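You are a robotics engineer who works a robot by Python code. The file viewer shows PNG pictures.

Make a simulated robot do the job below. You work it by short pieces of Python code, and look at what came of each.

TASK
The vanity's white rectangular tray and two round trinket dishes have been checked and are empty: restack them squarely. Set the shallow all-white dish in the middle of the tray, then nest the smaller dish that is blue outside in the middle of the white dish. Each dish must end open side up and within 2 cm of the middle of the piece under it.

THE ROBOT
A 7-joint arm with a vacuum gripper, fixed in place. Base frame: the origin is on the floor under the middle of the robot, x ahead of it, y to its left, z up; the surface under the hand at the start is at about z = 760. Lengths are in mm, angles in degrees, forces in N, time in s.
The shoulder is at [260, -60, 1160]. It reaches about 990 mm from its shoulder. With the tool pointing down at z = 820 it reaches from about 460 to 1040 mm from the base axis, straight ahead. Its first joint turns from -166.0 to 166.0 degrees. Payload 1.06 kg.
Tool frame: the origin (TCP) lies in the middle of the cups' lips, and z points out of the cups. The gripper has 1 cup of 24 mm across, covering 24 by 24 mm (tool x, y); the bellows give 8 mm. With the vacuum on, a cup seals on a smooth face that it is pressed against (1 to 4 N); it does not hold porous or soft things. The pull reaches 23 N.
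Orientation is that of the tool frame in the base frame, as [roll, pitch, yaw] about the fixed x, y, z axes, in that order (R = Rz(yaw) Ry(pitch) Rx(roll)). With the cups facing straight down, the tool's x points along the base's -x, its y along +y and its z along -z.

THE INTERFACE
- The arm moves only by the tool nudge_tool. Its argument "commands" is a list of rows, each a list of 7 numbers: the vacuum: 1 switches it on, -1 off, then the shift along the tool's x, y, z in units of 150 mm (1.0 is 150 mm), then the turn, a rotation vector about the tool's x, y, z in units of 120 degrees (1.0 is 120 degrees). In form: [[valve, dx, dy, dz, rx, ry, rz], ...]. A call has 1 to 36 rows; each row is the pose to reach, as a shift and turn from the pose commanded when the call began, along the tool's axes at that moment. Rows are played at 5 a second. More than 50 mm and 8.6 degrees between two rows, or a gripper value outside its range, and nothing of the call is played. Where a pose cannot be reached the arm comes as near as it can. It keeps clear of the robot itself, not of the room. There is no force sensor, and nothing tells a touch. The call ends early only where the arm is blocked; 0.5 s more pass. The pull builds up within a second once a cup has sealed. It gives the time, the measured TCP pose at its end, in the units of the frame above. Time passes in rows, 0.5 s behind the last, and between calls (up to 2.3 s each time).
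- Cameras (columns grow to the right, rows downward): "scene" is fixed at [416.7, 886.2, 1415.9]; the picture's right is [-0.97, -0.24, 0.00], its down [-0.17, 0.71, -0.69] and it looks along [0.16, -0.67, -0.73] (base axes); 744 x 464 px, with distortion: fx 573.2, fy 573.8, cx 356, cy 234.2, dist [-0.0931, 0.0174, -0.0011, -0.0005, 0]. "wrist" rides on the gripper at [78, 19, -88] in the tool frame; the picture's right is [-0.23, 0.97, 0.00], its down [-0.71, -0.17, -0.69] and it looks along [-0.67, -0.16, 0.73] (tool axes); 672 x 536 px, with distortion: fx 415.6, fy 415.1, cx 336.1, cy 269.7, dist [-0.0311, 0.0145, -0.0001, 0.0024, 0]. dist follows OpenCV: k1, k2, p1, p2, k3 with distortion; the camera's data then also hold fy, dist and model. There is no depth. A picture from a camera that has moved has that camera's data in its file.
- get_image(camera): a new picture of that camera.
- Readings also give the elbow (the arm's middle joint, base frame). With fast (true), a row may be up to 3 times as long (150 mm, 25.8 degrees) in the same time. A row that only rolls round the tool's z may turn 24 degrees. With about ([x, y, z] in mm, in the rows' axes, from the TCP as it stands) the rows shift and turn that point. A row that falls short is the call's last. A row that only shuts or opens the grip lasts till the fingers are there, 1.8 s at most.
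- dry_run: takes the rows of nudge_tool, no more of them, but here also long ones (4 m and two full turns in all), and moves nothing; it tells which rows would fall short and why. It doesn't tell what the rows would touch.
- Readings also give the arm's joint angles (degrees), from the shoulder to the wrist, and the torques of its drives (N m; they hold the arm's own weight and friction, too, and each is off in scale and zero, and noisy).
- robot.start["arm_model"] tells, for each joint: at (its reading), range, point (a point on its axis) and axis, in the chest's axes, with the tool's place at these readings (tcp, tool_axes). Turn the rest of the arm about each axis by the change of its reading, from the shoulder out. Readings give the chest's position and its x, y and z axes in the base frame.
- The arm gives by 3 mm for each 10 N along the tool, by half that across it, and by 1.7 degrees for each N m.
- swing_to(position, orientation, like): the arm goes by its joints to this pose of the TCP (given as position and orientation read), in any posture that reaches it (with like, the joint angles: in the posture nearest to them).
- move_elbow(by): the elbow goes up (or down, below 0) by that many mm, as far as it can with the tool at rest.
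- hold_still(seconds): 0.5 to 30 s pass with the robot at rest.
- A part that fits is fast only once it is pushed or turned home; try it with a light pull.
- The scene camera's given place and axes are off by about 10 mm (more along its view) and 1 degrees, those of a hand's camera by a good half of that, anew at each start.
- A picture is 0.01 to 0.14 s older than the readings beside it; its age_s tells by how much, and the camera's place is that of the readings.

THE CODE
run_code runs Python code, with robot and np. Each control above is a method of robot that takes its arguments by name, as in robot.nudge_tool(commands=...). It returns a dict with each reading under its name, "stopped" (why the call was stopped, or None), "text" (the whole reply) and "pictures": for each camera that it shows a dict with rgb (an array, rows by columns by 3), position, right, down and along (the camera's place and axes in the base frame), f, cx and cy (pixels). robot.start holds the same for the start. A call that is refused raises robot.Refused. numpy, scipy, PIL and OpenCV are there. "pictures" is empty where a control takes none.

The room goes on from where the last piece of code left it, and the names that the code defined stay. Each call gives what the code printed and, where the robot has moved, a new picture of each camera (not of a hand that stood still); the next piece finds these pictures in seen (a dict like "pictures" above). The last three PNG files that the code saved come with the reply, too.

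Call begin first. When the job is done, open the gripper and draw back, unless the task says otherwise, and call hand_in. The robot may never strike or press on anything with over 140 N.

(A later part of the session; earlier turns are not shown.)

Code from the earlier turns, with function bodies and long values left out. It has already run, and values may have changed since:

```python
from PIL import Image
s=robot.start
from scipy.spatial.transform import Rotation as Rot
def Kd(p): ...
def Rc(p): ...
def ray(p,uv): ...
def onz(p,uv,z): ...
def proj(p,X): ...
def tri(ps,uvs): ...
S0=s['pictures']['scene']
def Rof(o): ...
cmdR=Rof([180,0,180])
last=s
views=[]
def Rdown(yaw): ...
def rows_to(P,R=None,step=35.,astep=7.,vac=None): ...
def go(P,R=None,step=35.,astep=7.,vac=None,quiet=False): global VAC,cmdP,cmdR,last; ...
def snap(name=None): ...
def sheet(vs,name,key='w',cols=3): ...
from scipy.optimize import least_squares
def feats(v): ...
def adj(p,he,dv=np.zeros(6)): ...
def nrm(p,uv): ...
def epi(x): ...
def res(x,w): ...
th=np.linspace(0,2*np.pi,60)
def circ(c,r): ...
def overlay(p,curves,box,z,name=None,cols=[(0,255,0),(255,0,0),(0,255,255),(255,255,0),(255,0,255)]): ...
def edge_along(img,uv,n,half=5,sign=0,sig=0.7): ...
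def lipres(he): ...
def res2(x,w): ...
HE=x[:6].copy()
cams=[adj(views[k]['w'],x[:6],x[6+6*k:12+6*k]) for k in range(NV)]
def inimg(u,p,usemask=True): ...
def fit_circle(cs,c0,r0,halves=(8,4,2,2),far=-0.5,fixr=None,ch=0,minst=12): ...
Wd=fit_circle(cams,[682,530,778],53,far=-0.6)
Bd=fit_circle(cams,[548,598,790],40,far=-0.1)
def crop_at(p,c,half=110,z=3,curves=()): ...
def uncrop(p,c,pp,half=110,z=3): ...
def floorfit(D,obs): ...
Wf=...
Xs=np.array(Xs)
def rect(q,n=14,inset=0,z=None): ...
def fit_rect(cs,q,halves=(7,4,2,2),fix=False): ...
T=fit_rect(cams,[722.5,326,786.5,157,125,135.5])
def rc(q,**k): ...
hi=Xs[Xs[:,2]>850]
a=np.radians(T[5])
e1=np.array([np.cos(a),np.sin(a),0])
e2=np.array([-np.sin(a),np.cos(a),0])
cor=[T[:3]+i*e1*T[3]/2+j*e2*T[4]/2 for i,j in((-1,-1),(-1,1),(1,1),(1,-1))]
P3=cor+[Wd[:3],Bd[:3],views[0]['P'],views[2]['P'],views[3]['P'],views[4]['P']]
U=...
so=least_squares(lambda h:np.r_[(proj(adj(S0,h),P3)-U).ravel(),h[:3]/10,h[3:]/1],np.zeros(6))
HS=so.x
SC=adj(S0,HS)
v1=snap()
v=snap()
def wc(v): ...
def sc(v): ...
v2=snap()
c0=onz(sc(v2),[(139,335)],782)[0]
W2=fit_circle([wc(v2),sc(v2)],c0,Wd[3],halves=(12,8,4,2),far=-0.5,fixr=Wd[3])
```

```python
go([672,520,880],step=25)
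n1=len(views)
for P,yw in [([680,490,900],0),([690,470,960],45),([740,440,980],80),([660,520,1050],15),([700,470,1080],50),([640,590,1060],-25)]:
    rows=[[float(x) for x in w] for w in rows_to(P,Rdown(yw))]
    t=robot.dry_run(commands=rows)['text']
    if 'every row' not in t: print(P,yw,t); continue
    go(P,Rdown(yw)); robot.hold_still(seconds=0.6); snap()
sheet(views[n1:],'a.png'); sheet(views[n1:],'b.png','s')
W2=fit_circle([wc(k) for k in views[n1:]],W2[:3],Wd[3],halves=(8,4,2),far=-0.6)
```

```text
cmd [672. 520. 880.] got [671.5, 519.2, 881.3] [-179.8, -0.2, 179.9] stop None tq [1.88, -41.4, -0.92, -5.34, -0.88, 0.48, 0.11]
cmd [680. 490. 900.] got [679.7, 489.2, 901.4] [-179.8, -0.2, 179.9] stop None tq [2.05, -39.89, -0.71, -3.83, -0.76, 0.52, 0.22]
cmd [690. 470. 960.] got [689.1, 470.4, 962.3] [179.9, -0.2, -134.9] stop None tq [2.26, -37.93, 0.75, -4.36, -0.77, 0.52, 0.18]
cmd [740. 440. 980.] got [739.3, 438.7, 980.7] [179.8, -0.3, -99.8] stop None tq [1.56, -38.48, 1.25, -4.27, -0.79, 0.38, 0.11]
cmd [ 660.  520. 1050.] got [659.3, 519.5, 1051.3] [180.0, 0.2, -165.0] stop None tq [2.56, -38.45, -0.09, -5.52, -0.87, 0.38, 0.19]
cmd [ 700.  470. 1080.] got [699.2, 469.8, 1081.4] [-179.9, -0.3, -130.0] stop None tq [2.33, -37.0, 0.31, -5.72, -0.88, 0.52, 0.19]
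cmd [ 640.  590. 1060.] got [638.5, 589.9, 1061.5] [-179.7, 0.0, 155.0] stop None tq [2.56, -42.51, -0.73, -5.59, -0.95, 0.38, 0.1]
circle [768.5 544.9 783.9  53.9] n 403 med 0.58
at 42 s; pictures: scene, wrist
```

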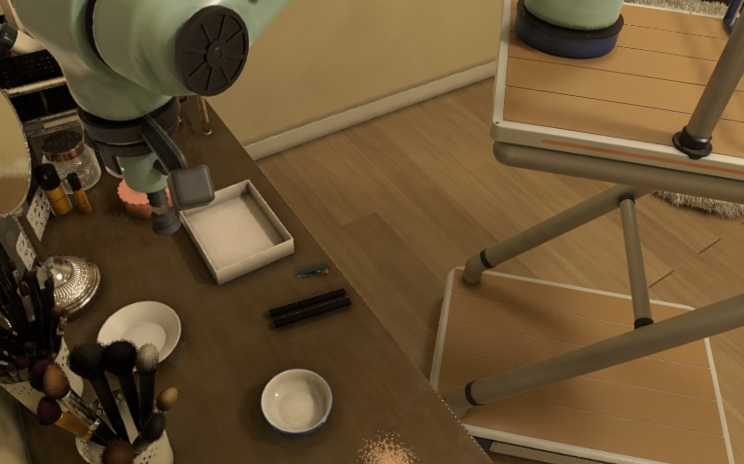

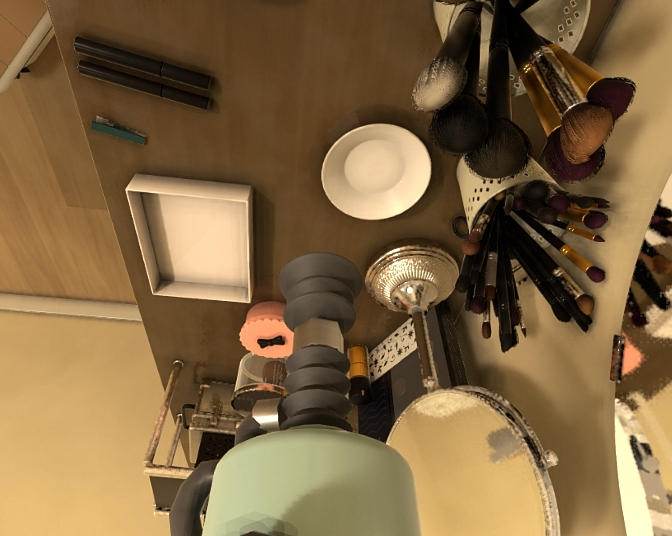

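View /workdir/runs/start0/a.png

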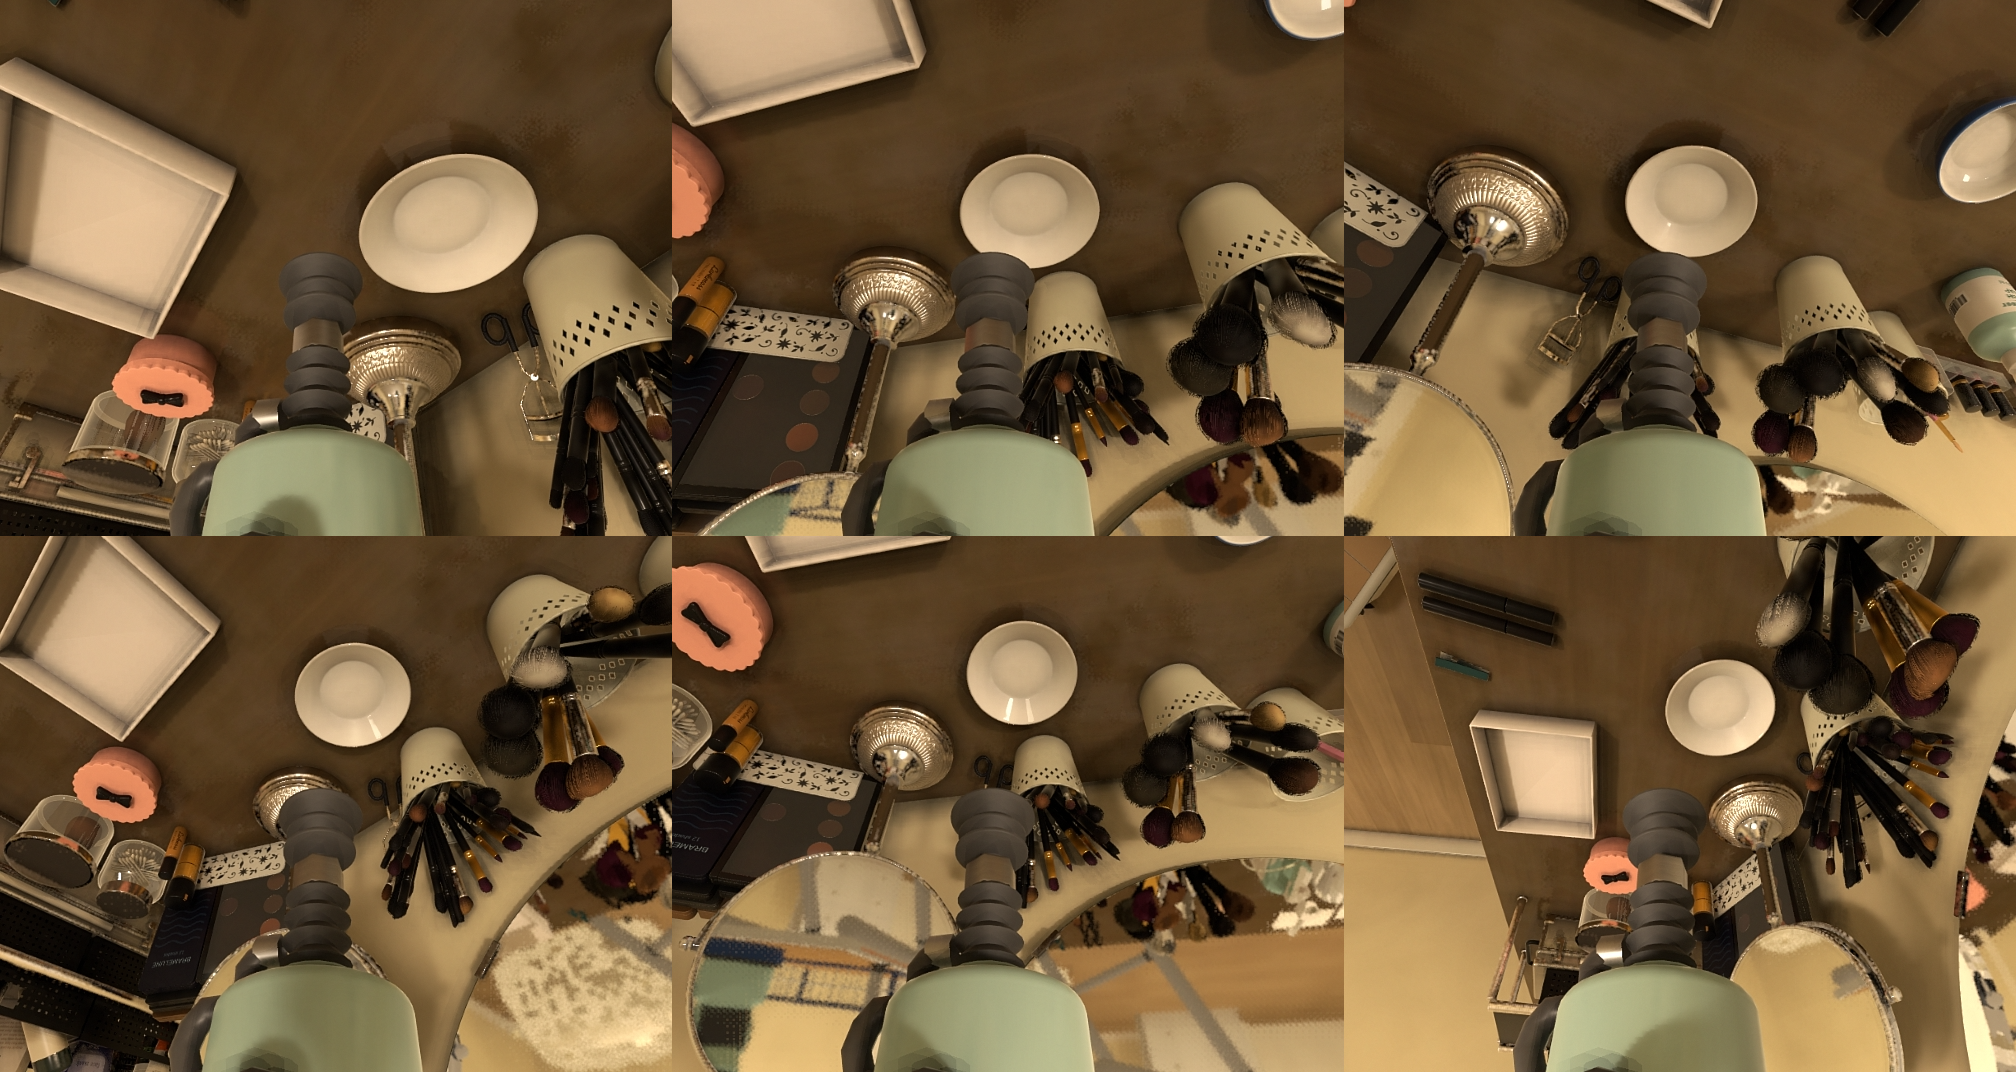

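View /workdir/runs/start0/b.png

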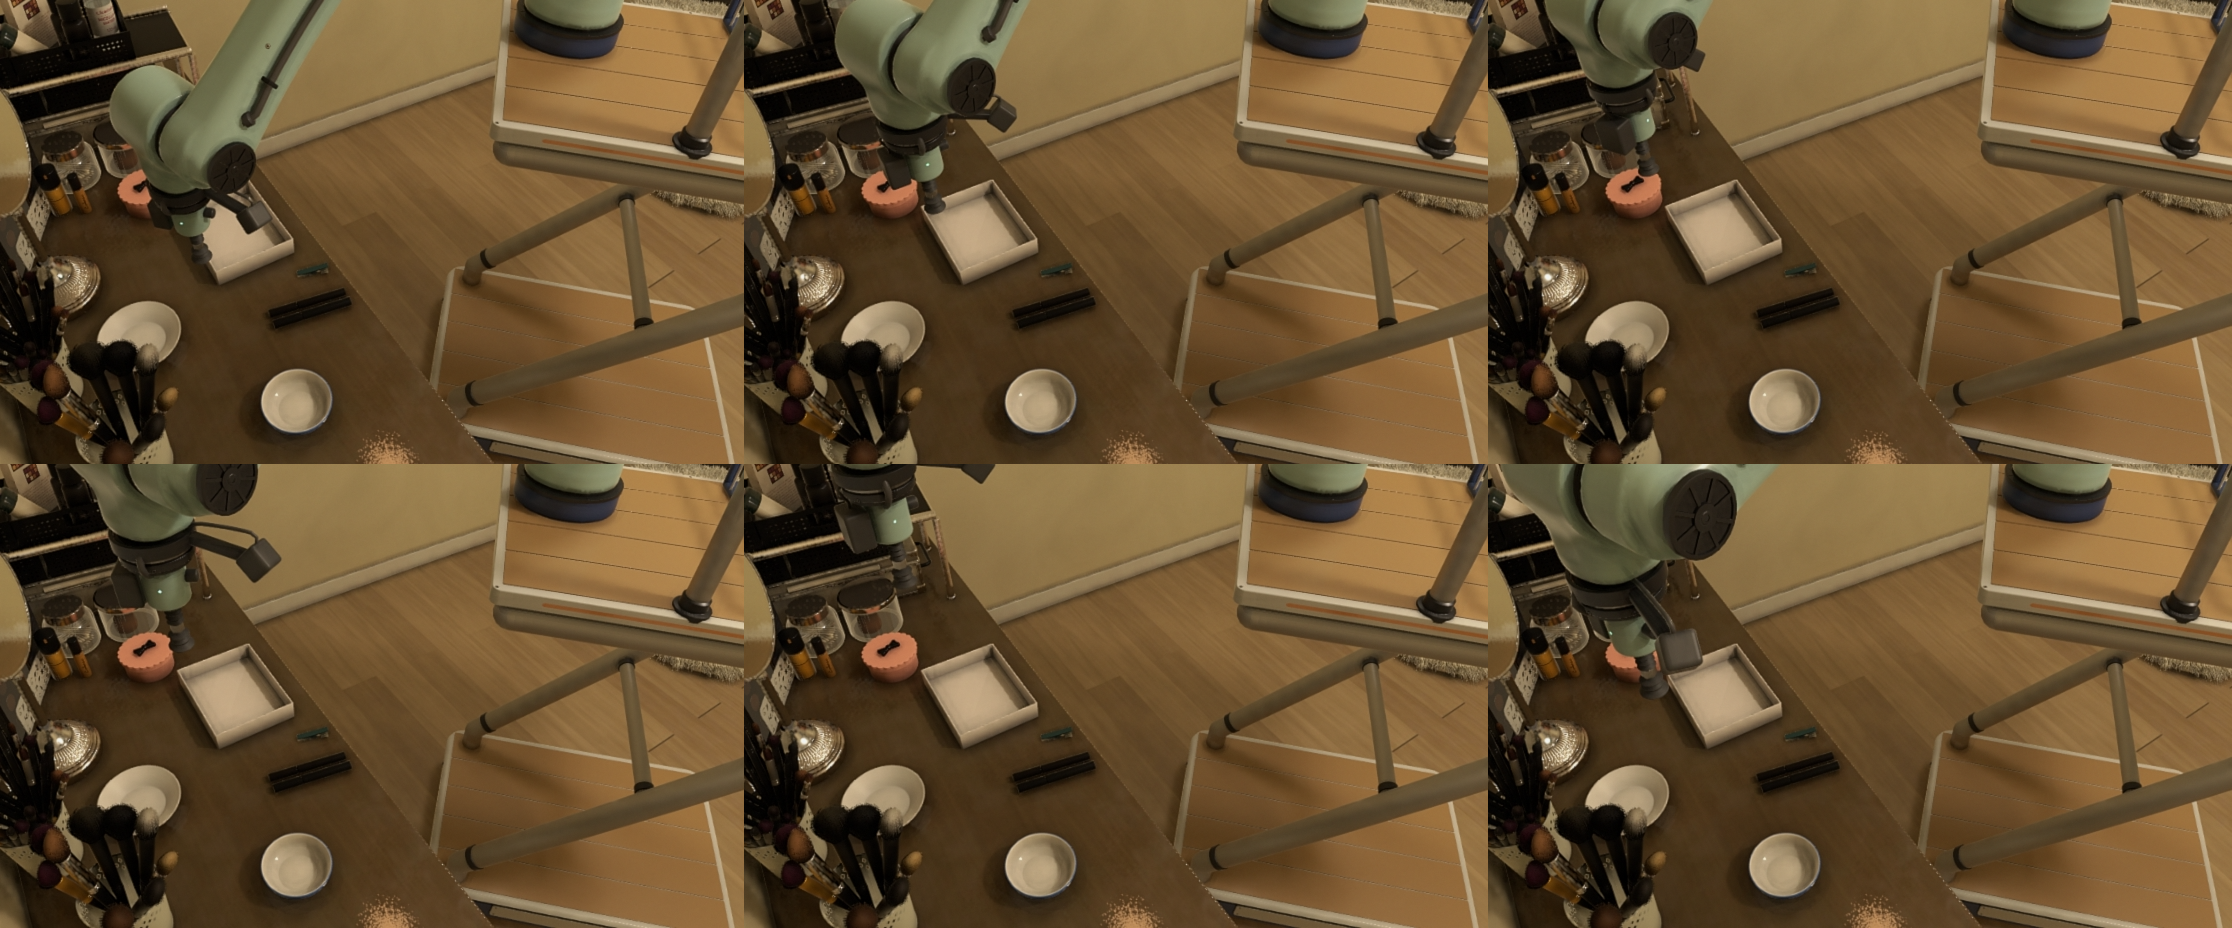

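```python
V=[wc(k) for k in views[n1:]]
obs={}
def O(n,ps,uv,r): 
    X,e=tri(ps,uv); obs[n]=(X,r); print(n,np.round(X),np.round(np.abs(e).max(),1),'d',np.round(np.hypot(*(X[:2]-W2[:2]))))
O('grey',[V[1],V[3],V[4],V[5],SC],[(629,320),(541,131),(540,199),(439,84),(148,358)],13)
O('black1',[V[1],V[2],V[3],V[4],V[5],SC],[(559,335),(473,374),(508,176),(496,214),(458,126),(120,356)],18)
O('black2',[V[1],V[2],V[3],V[4],V[5],SC],[(530,366),(439,383),(511,214),(473,250),(497,150),(87,360)],18)
O('redsmall',[V[0],V[1],V[3],V[4],V[5],SC],[(601,414),(391,380),(414,280),(369,265),(470,248),(59,312)],7)
O('orange2',[V[1],V[3],V[5],SC],[(592,419),(590,240),(587,131),(56,381)],14)
O('tipA',[V[0],V[3],V[5]],[(575,490),(395,375),(486,335)],6)
O('tipB',[V[1],V[3],V[5]],[(352,418),(387,330),(460,290)],6)
O('stemtop',[V[1],V[2],V[4],V[5]],[(181,470),(74,370),(199,315),(432,390)],10)
O('mirrorknobR',[V[5],V[3]],[(553,459),(412,500)],10)
O('mbase',[V[0],V[1],V[2],V[4],V[5]],[(402,420),(213,342),(131,253),(219,248),(418,312)],10)
# wrist cap
for vv,uv in [(views[n1],(231,167)),(views[n1+1],(226,86)),(views[n1+2],(184,41)),(views[n1+5],(211,50)),(v2,(246,284))]:
    P=vv['P']; rad=P[:2]-[260,-60]; rad/=np.linalg.norm(rad); ax=np.array([-rad[1],rad[0]])
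    X=onz(SC,[uv],P[2]+198)[0]-P; print('cap along axis',np.round(X[:2]@ax),'radial',np.round(X[:2]@rad))
print(last['joint angles'],last['elbow'])
```

```text
grey [673. 640. 915.] 2.3 d 135.0
black1 [708. 637. 901.] 4.5 d 110.0
black2 [739. 650. 899.] 4.2 d 109.0
redsmall [813. 598. 889.] 4.9 d 69.0
orange2 [738. 693. 928.] 5.0 d 151.0
tipA [886. 583. 918.] 39.4 d 123.0
tipB [831. 575. 919.] 12.2 d 69.0
stemtop [923. 495. 933.] 4.1 d 162.0
mirrorknobR [ 887.  587. 1035.] 2.9 d 126.0
mbase [932. 495. 823.] 4.3 d 171.0
cap along axis 101.0 radial -11.0
cap along axis 97.0 radial -24.0
cap along axis 97.0 radial -33.0
cap along axis 98.0 radial -15.0
cap along axis 104.0 radial -11.0
[-64.6, 61.9, 1.2, 43.3, -1.2, 74.9, 90.5] [424.6, 288.7, 1320.2]
at 42 s; pictures: none, as the robot has not moved
```

```python
AM=s['arm_model']; CH=np.array(s['chest position'])
def fk(q):
    Rm=np.eye(3);t=np.zeros(3);pts=[];axs=[]
    for i in range(7):
        p=Rm@np.array(AM['point'][i])+t;a=Rm@np.array(AM['axis'][i]);pts.append(p+CH);axs.append(a)
        Ri=Rot.from_rotvec(a*np.radians(q[i]-AM['at'][i])).as_matrix(); Rm=Ri@Rm; t=Ri@(t-p)+p
    return np.array(pts),np.array(axs),Rm@np.array(AM['tcp'])+t+CH
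pts,axs,tcp=fk(last['joint angles']);print(tcp,last['position'],pts[5],axs[5])
def ring(c,a,r):
    a=a/np.linalg.norm(a);u=np.cross(a,[0.3,0.2,1]);u/=np.linalg.norm(u);w=np.cross(a,u)
    return c+r*(np.cos(th)[:,None]*u+np.sin(th)[:,None]*w)
def wristmodel(P,off=0):
    rad=P[:2]-[260,-60]; an=np.arctan2(rad[1],rad[0])+np.radians(off); ax=np.array([-np.sin(an),np.cos(an),0]); c=P+[0,0,198]; z=np.array([0,0,1.])
    return [ring(c+100*ax,ax,24),ring(c+80*ax,ax,36),ring(c+40*ax,ax,44),ring(c-40*ax,ax,44),np.vstack([ring(P+z*128,z,40),ring(P+z*160,z,42)])]
a=overlay(sc(v2),wristmodel(v2['P']),(100,150,320,370),3)
b=overlay(sc(views[4]),wristmodel(views[4]['P']),(270,110,490,330),3)
c=overlay(sc(views[n1+1]),wristmodel(views[n1+1]['P']),(70,0,290,220),3)
Image.fromarray(np.hstack([a,b,c])).save('a.png')
def cyl(P,r,zs): return [circ([P[0],P[1],z],r) for z in zs]
ims=[crop_at(p,[830,610,880],110,3,curves=[obs['redsmall'][0],obs['tipB'][0]]) for p in [V[0],V[1],V[2],V[3],V[5],SC]]
Image.fromarray(np.vstack([np.hstack(ims[:3]),np.hstack(ims[3:])])).save('b.png')
```

```text
[ 637.26158558  590.24299896 1064.62306253] [638.5, 589.9, 1061.5] [ 636.90613418  590.56538342 1262.62262157] [-0.90981969  0.41511836 -0.00265523]
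at 42 s; pictures: a.png, b.png
```

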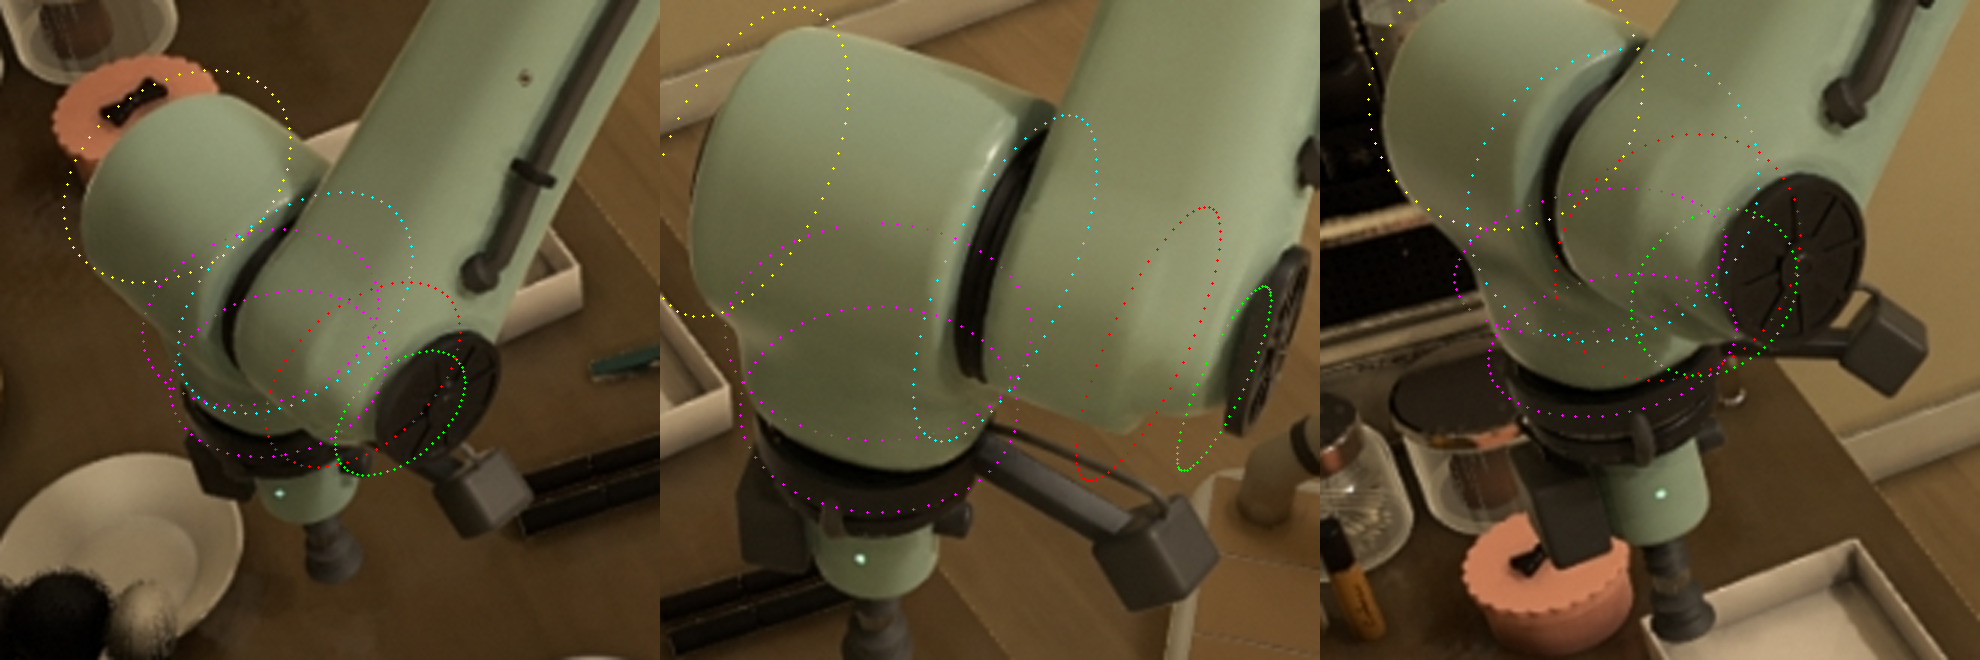

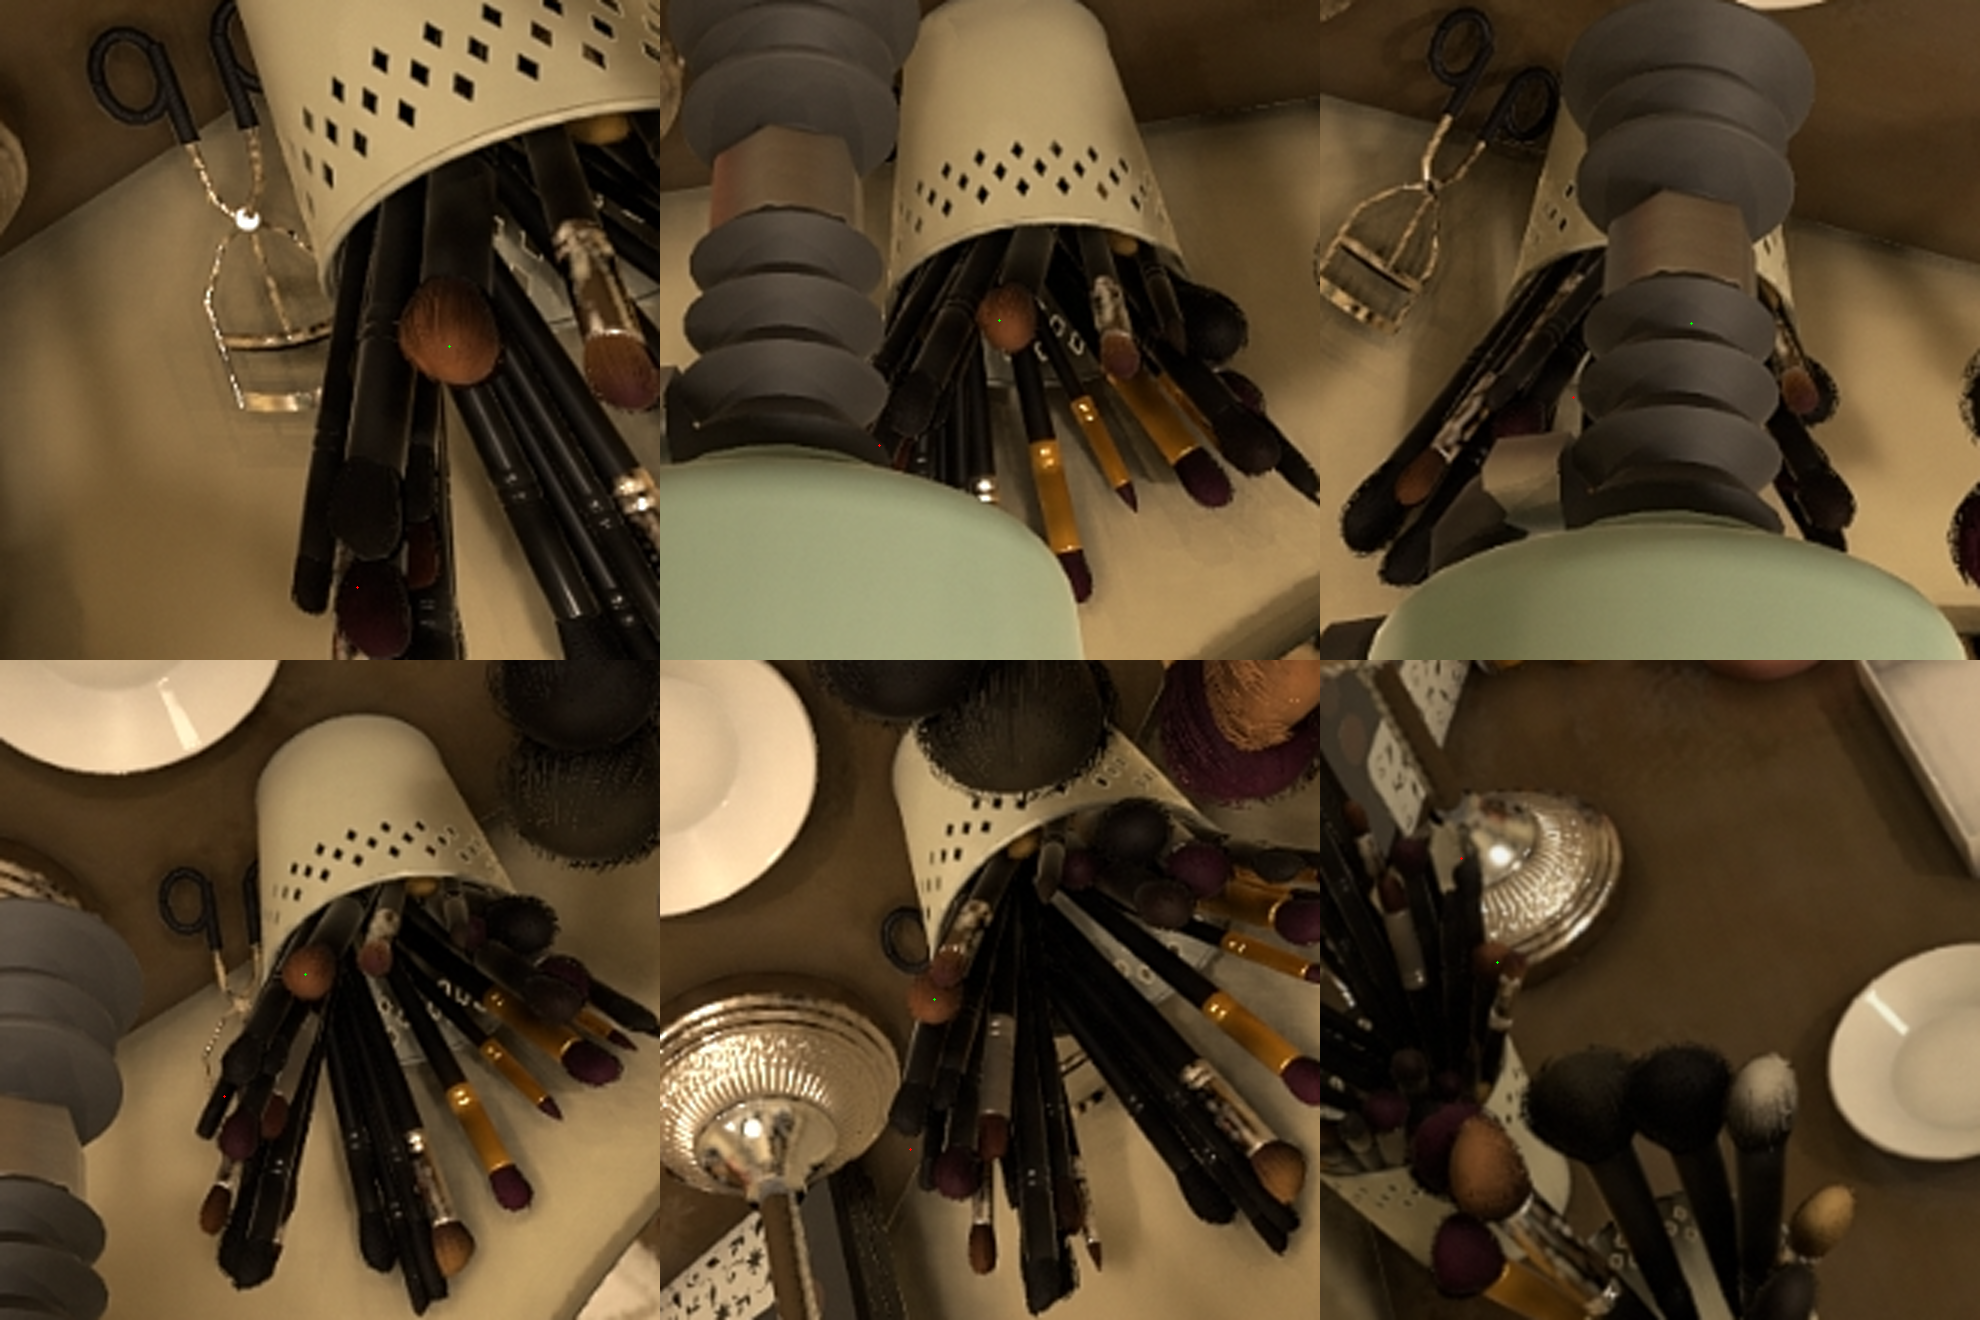

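```python
go([680,490,980],Rdown(0))
go([735,505,860],step=25)
go([767,541,825],step=12); robot.hold_still(seconds=0.6); v1=snap()
q=fit_circle([wc(v1)],W2[:3],Wd[3],halves=(10,4,2),far=-0.6,fixr=Wd[3])
pts,axs,tcp=fk(last['joint angles']);print(axs[5])
overlay(wc(v1),[circ(W2,Wd[3]),circ([*W2[:2],Wf[0]],Wf[1]),circ([*v1['P'][:2],Wf[0]],12)],(0,0,672,536),2,'a.png')
```

```text
cmd [680. 490. 980.] got [677.9, 489.3, 981.2] [179.9, -0.1, 179.9] stop None tq [1.62, -38.19, -0.37, -4.62, -0.86, 0.4, 0.23]
cmd [735. 505. 860.] got [734.4, 502.5, 860.7] [179.9, -0.1, 179.8] stop None tq [2.21, -43.14, -0.49, -4.5, -0.77, 0.38, 0.14]
cmd [767. 541. 825.] got [766.6, 539.7, 825.6] [-179.8, 0.0, -179.9] stop None tq [1.68, -44.88, 1.38, -2.01, -0.75, 0.26, 0.19]
circle [770.5 545.1 781.6  54.2] n 63 med 0.13
[-0.90056227  0.43484359 -0.00090194]
at 48 s; pictures: scene, wrist, a.png
```

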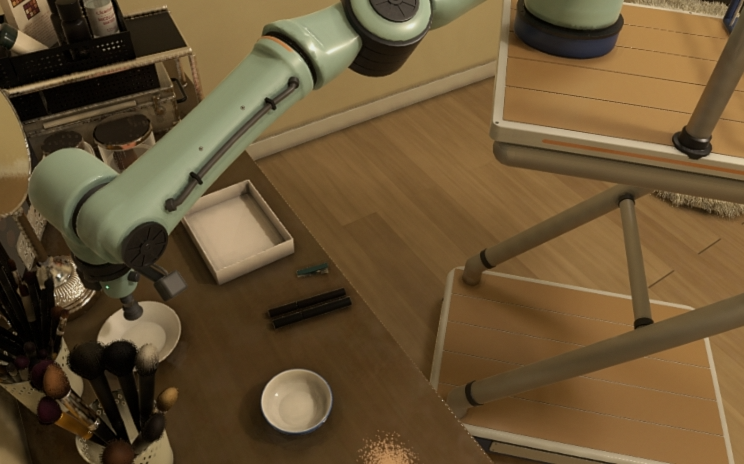

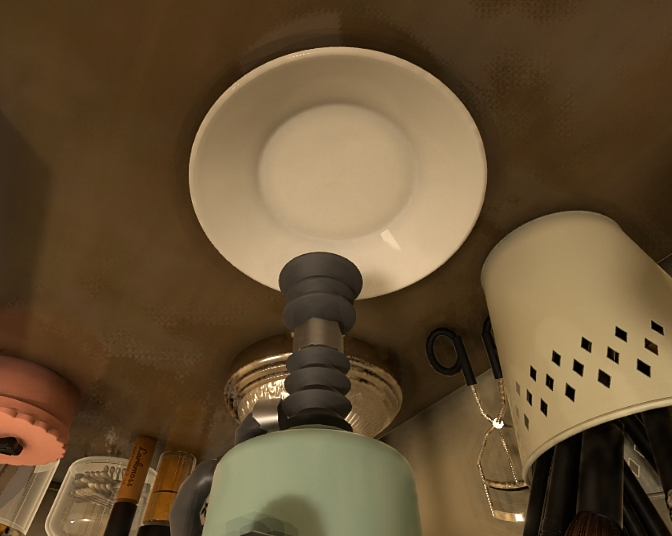

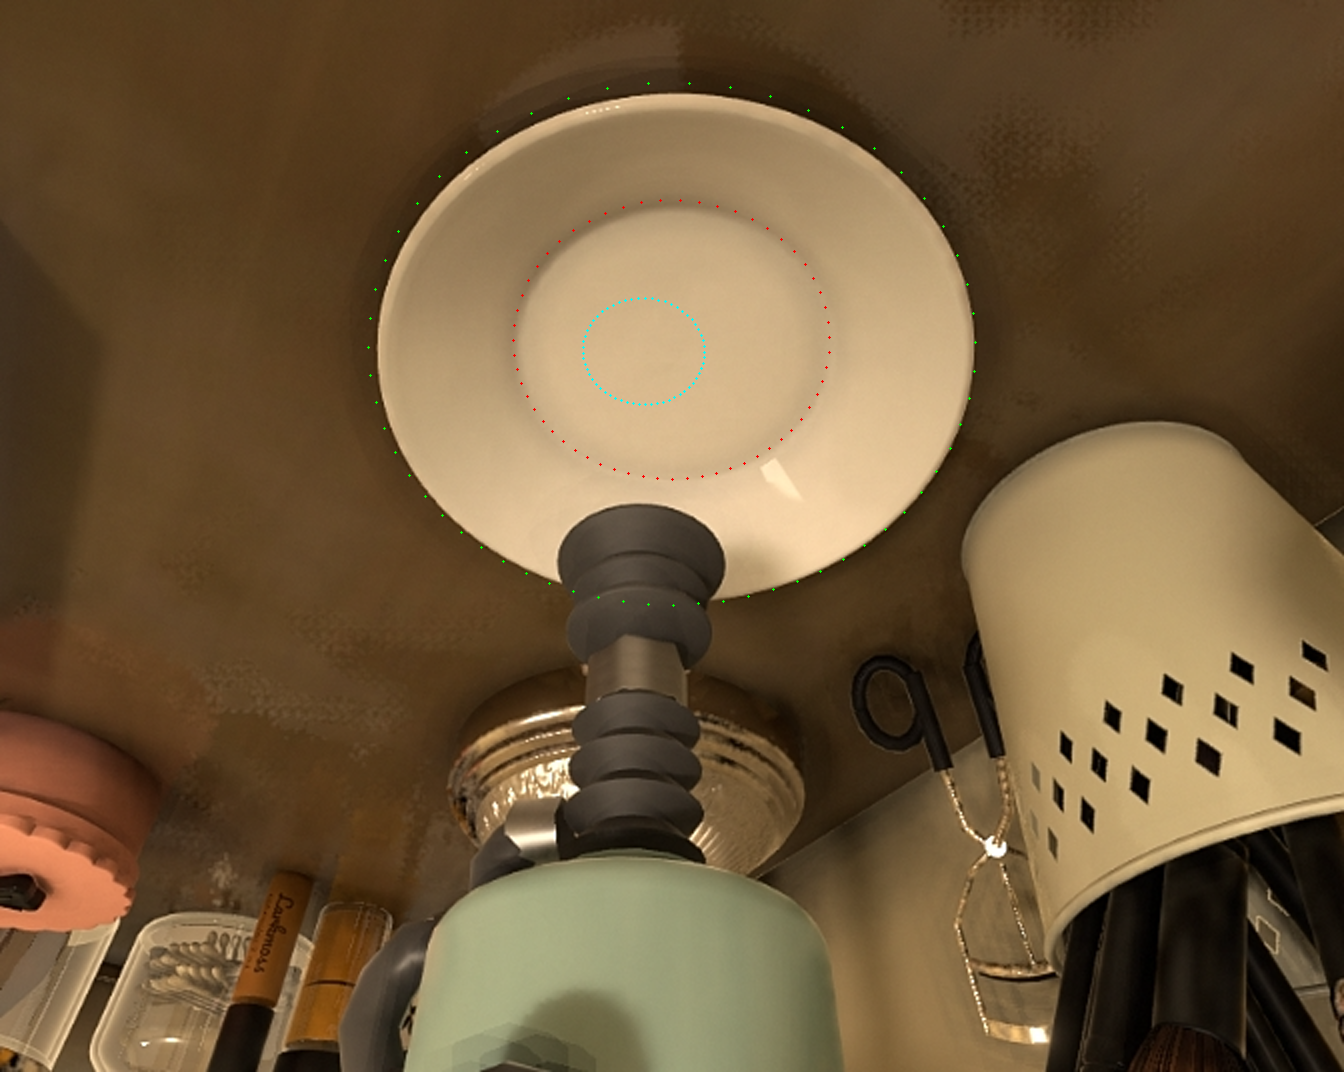

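```python
go([768.5,543,778],step=10); robot.hold_still(seconds=0.6); v1=snap()
print(last['elbow'])
q=fit_circle([wc(v1)],[770,545,782],Wd[3],halves=(10,4,2),far=-0.5,fixr=Wd[3])
overlay(wc(v1),[circ(q,Wd[3]),circ([*q[:2],766],Wf[1]),circ([*v1['P'][:2],766],12)],(0,0,672,536),2,'a.png')
overlay(sc(v1),[circ(q,Wd[3])],(0,150,300,464),4,'b.png');
```

```text
cmd [768.5 543.  778. ] got [765.4, 538.4, 808.1] [-179.9, 0.0, -179.9] stop None tq [2.33, -44.57, 1.97, 1.15, -0.81, 0.41, 0.16]
[516.1, 255.5, 1081.6]
circle [770.1 545.7 783.4  54.2] n 64 med 0.12
at 50 s; pictures: scene, wrist, a.png, b.png
```

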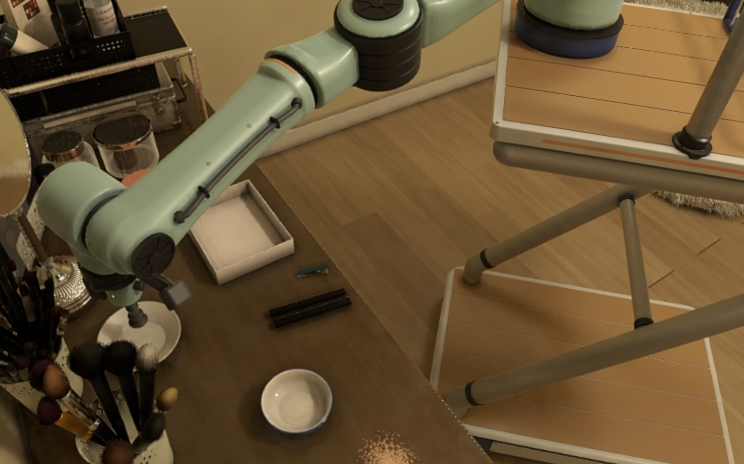

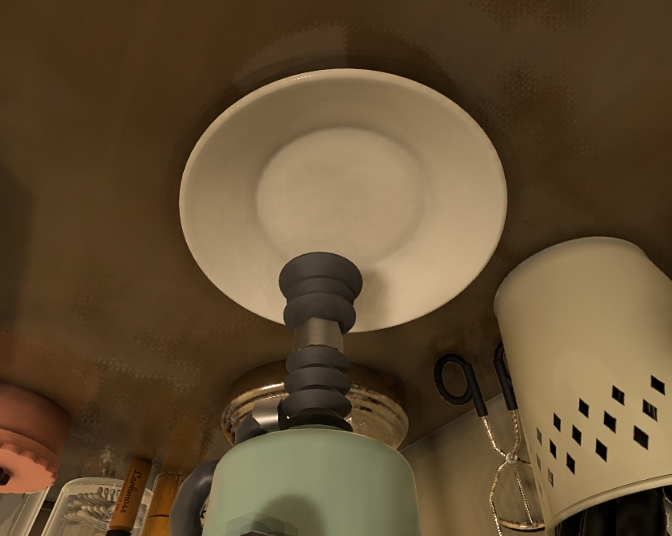

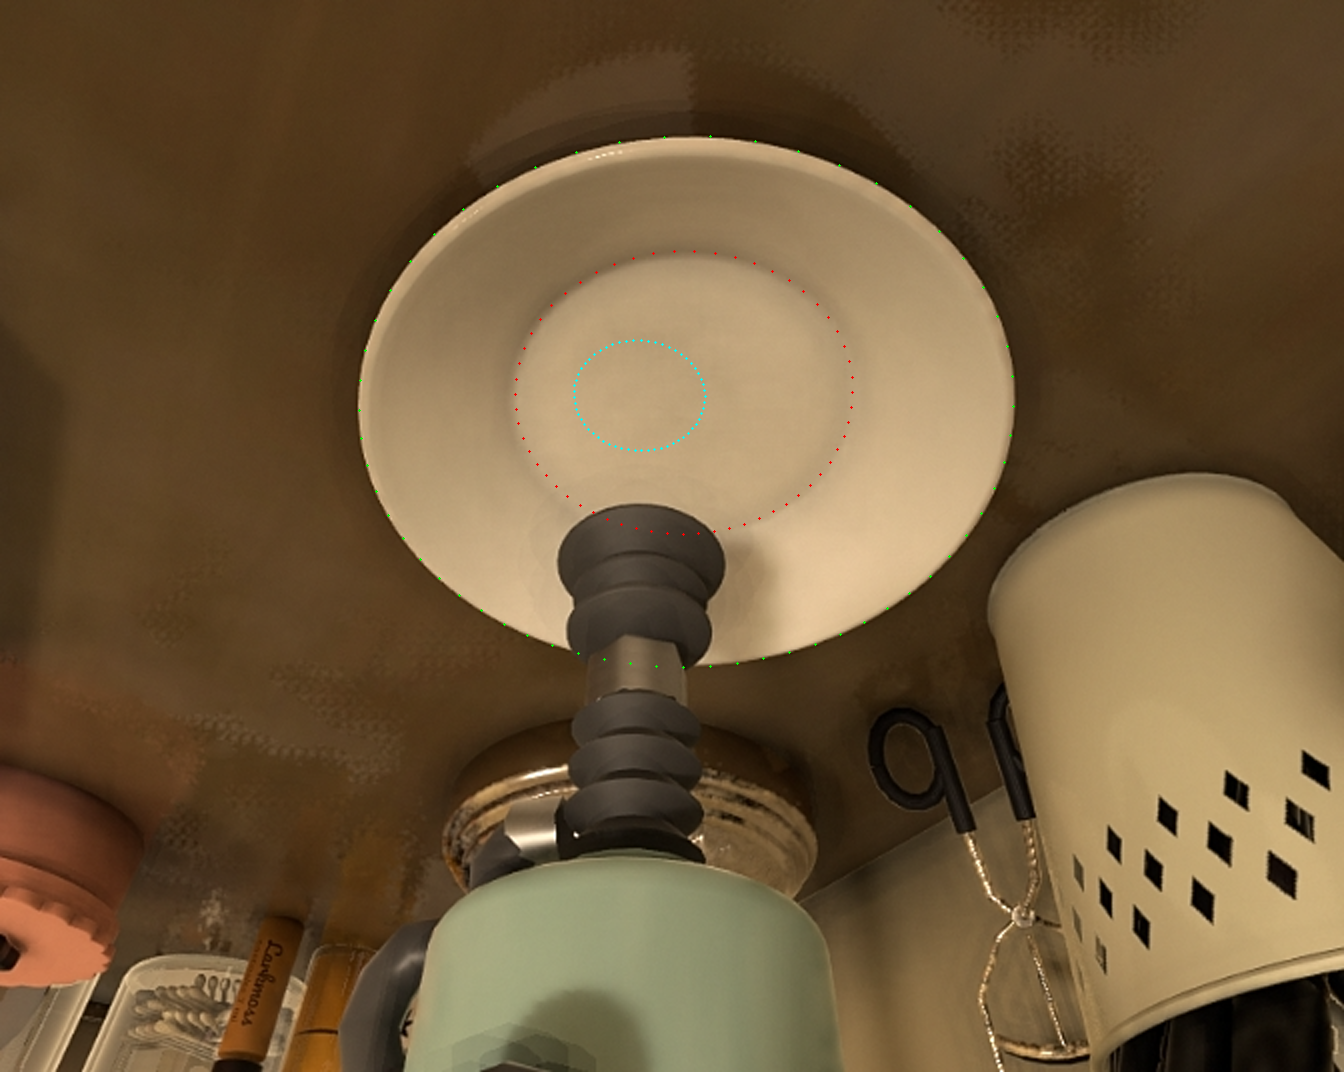

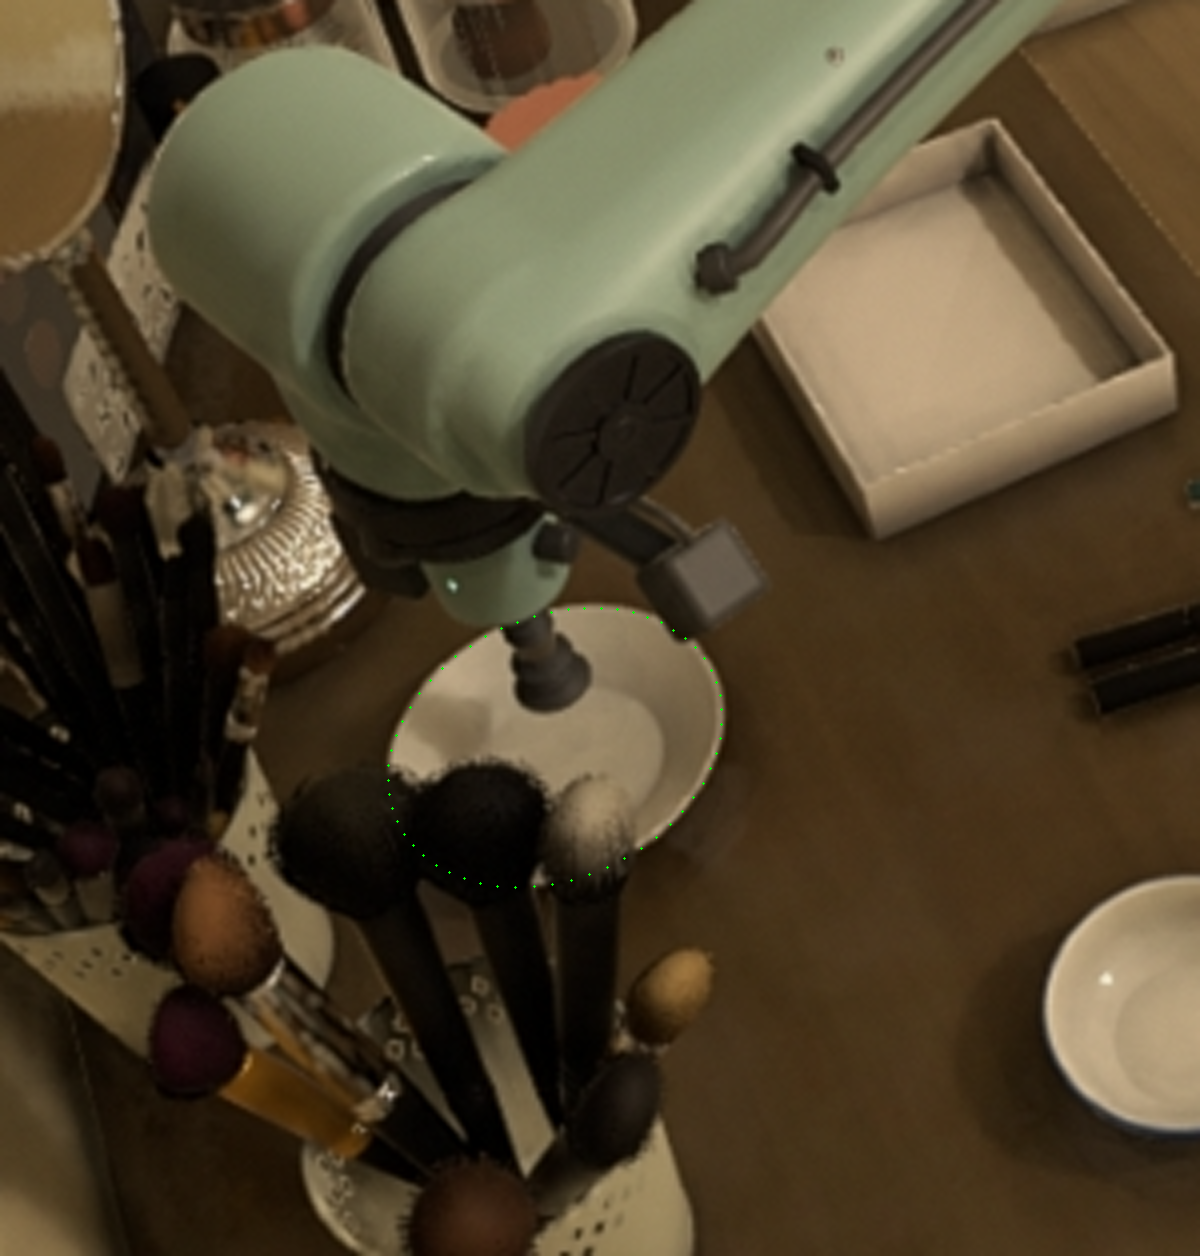

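```python
print(last['text'])
def dry(P,R=None):
    return robot.dry_run(commands=[[float(x) for x in w] for w in rows_to(P,R)])['text']
cmdP=np.array(last['position'],float)
print(robot.dry_run(commands=[[-1,0,0,0,0,0,0]])['text'])
rad=np.array([510,605,0.]);rad/=np.linalg.norm(rad);axs_=np.array([-rad[1],rad[0],0])
def Rtilt(deg,yaw=0): return Rot.from_rotvec(-axs_*deg,degrees=True)*Rdown(yaw)
print(Rtilt(5).apply([0,0,1]))
C=np.array([770,545.3,760])
for off in (0,8,12,15):
    for tl in (0,2,4,6,8):
        P=C-rad*off; R=Rtilt(tl); wv=P-R.apply([0,0,198])-[260,-60,1160]
        print(off,tl,round(np.linalg.norm(wv),1),dry(P,R)[:170])
```

```text
clock: 49.5
position: [765.4, 538.4, 808.1]
orientation: [-179.9, 0.0, -179.9]
joint angles: [-45.2, 99.9, 81.2, 20.2, -85.3, 77.8, 65.4]
joint torques: [2.33, -44.57, 1.97, 1.15, -0.81, 0.41, 0.16]
elbow: [516.1, 255.5, 1081.6]
out of reach, approached as far as the arm can: row 3 (row 3: the arm is stretched; short by 9.0 mm and 0.0 degrees)
joints allow a turn about the tool's z of: [110.0, -240.0]
chest position: [261.5, 2.3, 1159.6]
chest axes: [[1.0, 0.0, -0.0012], [0.0, 1.0, -0.0009], [0.0012, 0.0009, 1.0]]
every row is in reach
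[ 0.05617404  0.06663783 -0.9961947 ]
0 0 816.9 would fall short: row 1, 2 (row 1: the arm is stretched; short by 22.0 mm and 0.0 degrees; no clear posture reaches the last pose from here; it does with the tool turned 
0 2 810.2 would fall short: row 1, 2 (row 1: the arm is stretched; short by 19.0 mm and 1.0 degrees; no clear posture reaches the last pose from here; it does with the tool turned 
0 4 803.6 would fall short: row 2 (row 2: the arm is stretched; short by 25.0 mm and 2.0 degrees; no clear posture reaches the last pose from here; it does with the tool turned by 
0 6 797.1 every row is in reach
0 8 790.7 every row is in reach
8 0 809.1 would fall short: row 1, 2 (row 1: the arm is stretched; short by 18.0 mm and 0.0 degrees; no clear posture reaches the last pose from here; it does with the tool turned 
8 2 802.5 would fall short: row 2 (row 2: the arm is stretched; short by 24.0 mm and 1.0 degrees; no clear posture reaches the last pose from here; it does with the tool turned by 
8 4 795.9 every row is in reach
8 6 789.4 every row is in reach
8 8 783.0 every row is in reach
12 0 805.3 would fall short: row 2 (row 2: the arm is stretched; short by 25.0 mm and 0.0 degrees; no clear posture reaches the last pose from here; it does with the tool turned by 
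12 2 798.6 every row is in reach
12 4 792.0 every row is in reach
12 6 785.5 every row is in reach
12 8 779.1 every row is in reach
15 0 802.4 would fall short: row 2 (row 2: the arm is stretched; short by 24.0 mm and 0.0 degrees; no clear posture reaches the last pose from here; it does with the tool turned by 
15 2 795.7 every row is in reach
15 4 789.1 every row is in reach
15 6 782.6 every row is in reach
15 8 776.2 every row is in reach
at 50 s; pictures: scene, wrist
```

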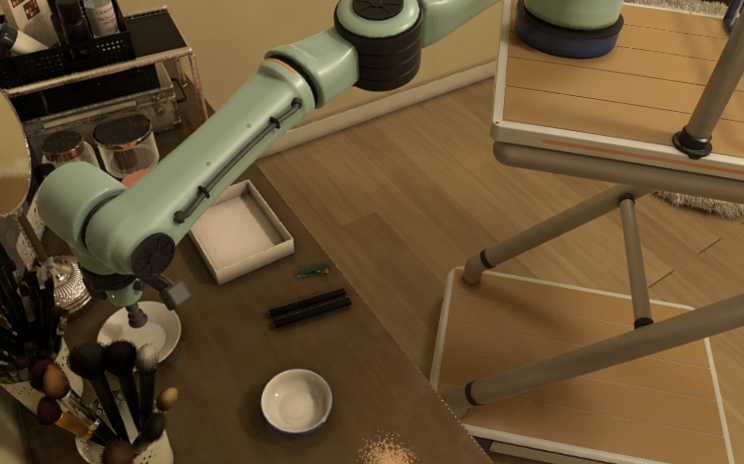

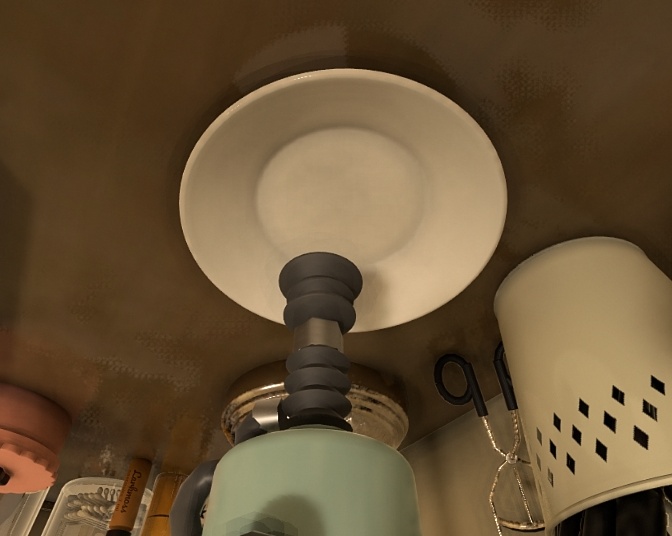

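```python
_go=go
def go(P,R=None,**k):
    t=robot.dry_run(commands=[[float(x) for x in w] for w in rows_to(P,R,k.get('step',35.),k.get('astep',7.),k.get('vac'))])['text']
    if 'every row' not in t: raise RuntimeError(t)
    r=_go(P,R,**k)
    if 'out of reach' in r['text']: raise RuntimeError(r['text'])
    return r
G=np.array([770,545.3,0])-rad*11
go([G[0]-2,G[1]-2,810],Rtilt(4),step=10,astep=1.5); robot.hold_still(seconds=0.5)
print(np.array(last['position'])-cmdP, cmdR.as_euler('xyz',degrees=True))
if np.linalg.norm(np.array(last['position'])-cmdP)<4:
    go([G[0],G[1],778],step=8); robot.hold_still(seconds=0.6)
v1=snap(); print(last['elbow'],last['joint angles'])
q=fit_circle([wc(v1)],[770,545,782],Wd[3],halves=(10,4,2),far=-0.5,fixr=Wd[3])
overlay(wc(v1),[circ(q,Wd[3]),circ([*q[:2],766],Wf[1]),circ([*v1['P'][:2],766],12)],(0,0,672,536),2,'a.png');
```

```text
cmd [760.9 534.9 810. ] got [761.1, 536.2, 810.9] [177.2, 2.5, -179.9] stop None tq [1.48, -41.67, 5.56, 2.33, -0.98, 0.44, 0.14]
[0.18977314 1.31041716 0.9       ] [176.93960196   2.57687425 179.93115143]
cmd [762.9 536.9 778. ] got [762.2, 538.9, 776.0] [177.2, 2.4, -179.8] stop None tq [2.08, -42.63, 4.37, 1.75, -0.95, 0.35, 0.22]
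[559.6, 210.2, 1066.7] [-36.2, 102.1, 81.5, 38.8, -92.9, 71.9, 76.4]
circle [771.9 545.  781.9  54.2] n 58 med 0.07
at 54 s; pictures: scene, wrist, a.png
```

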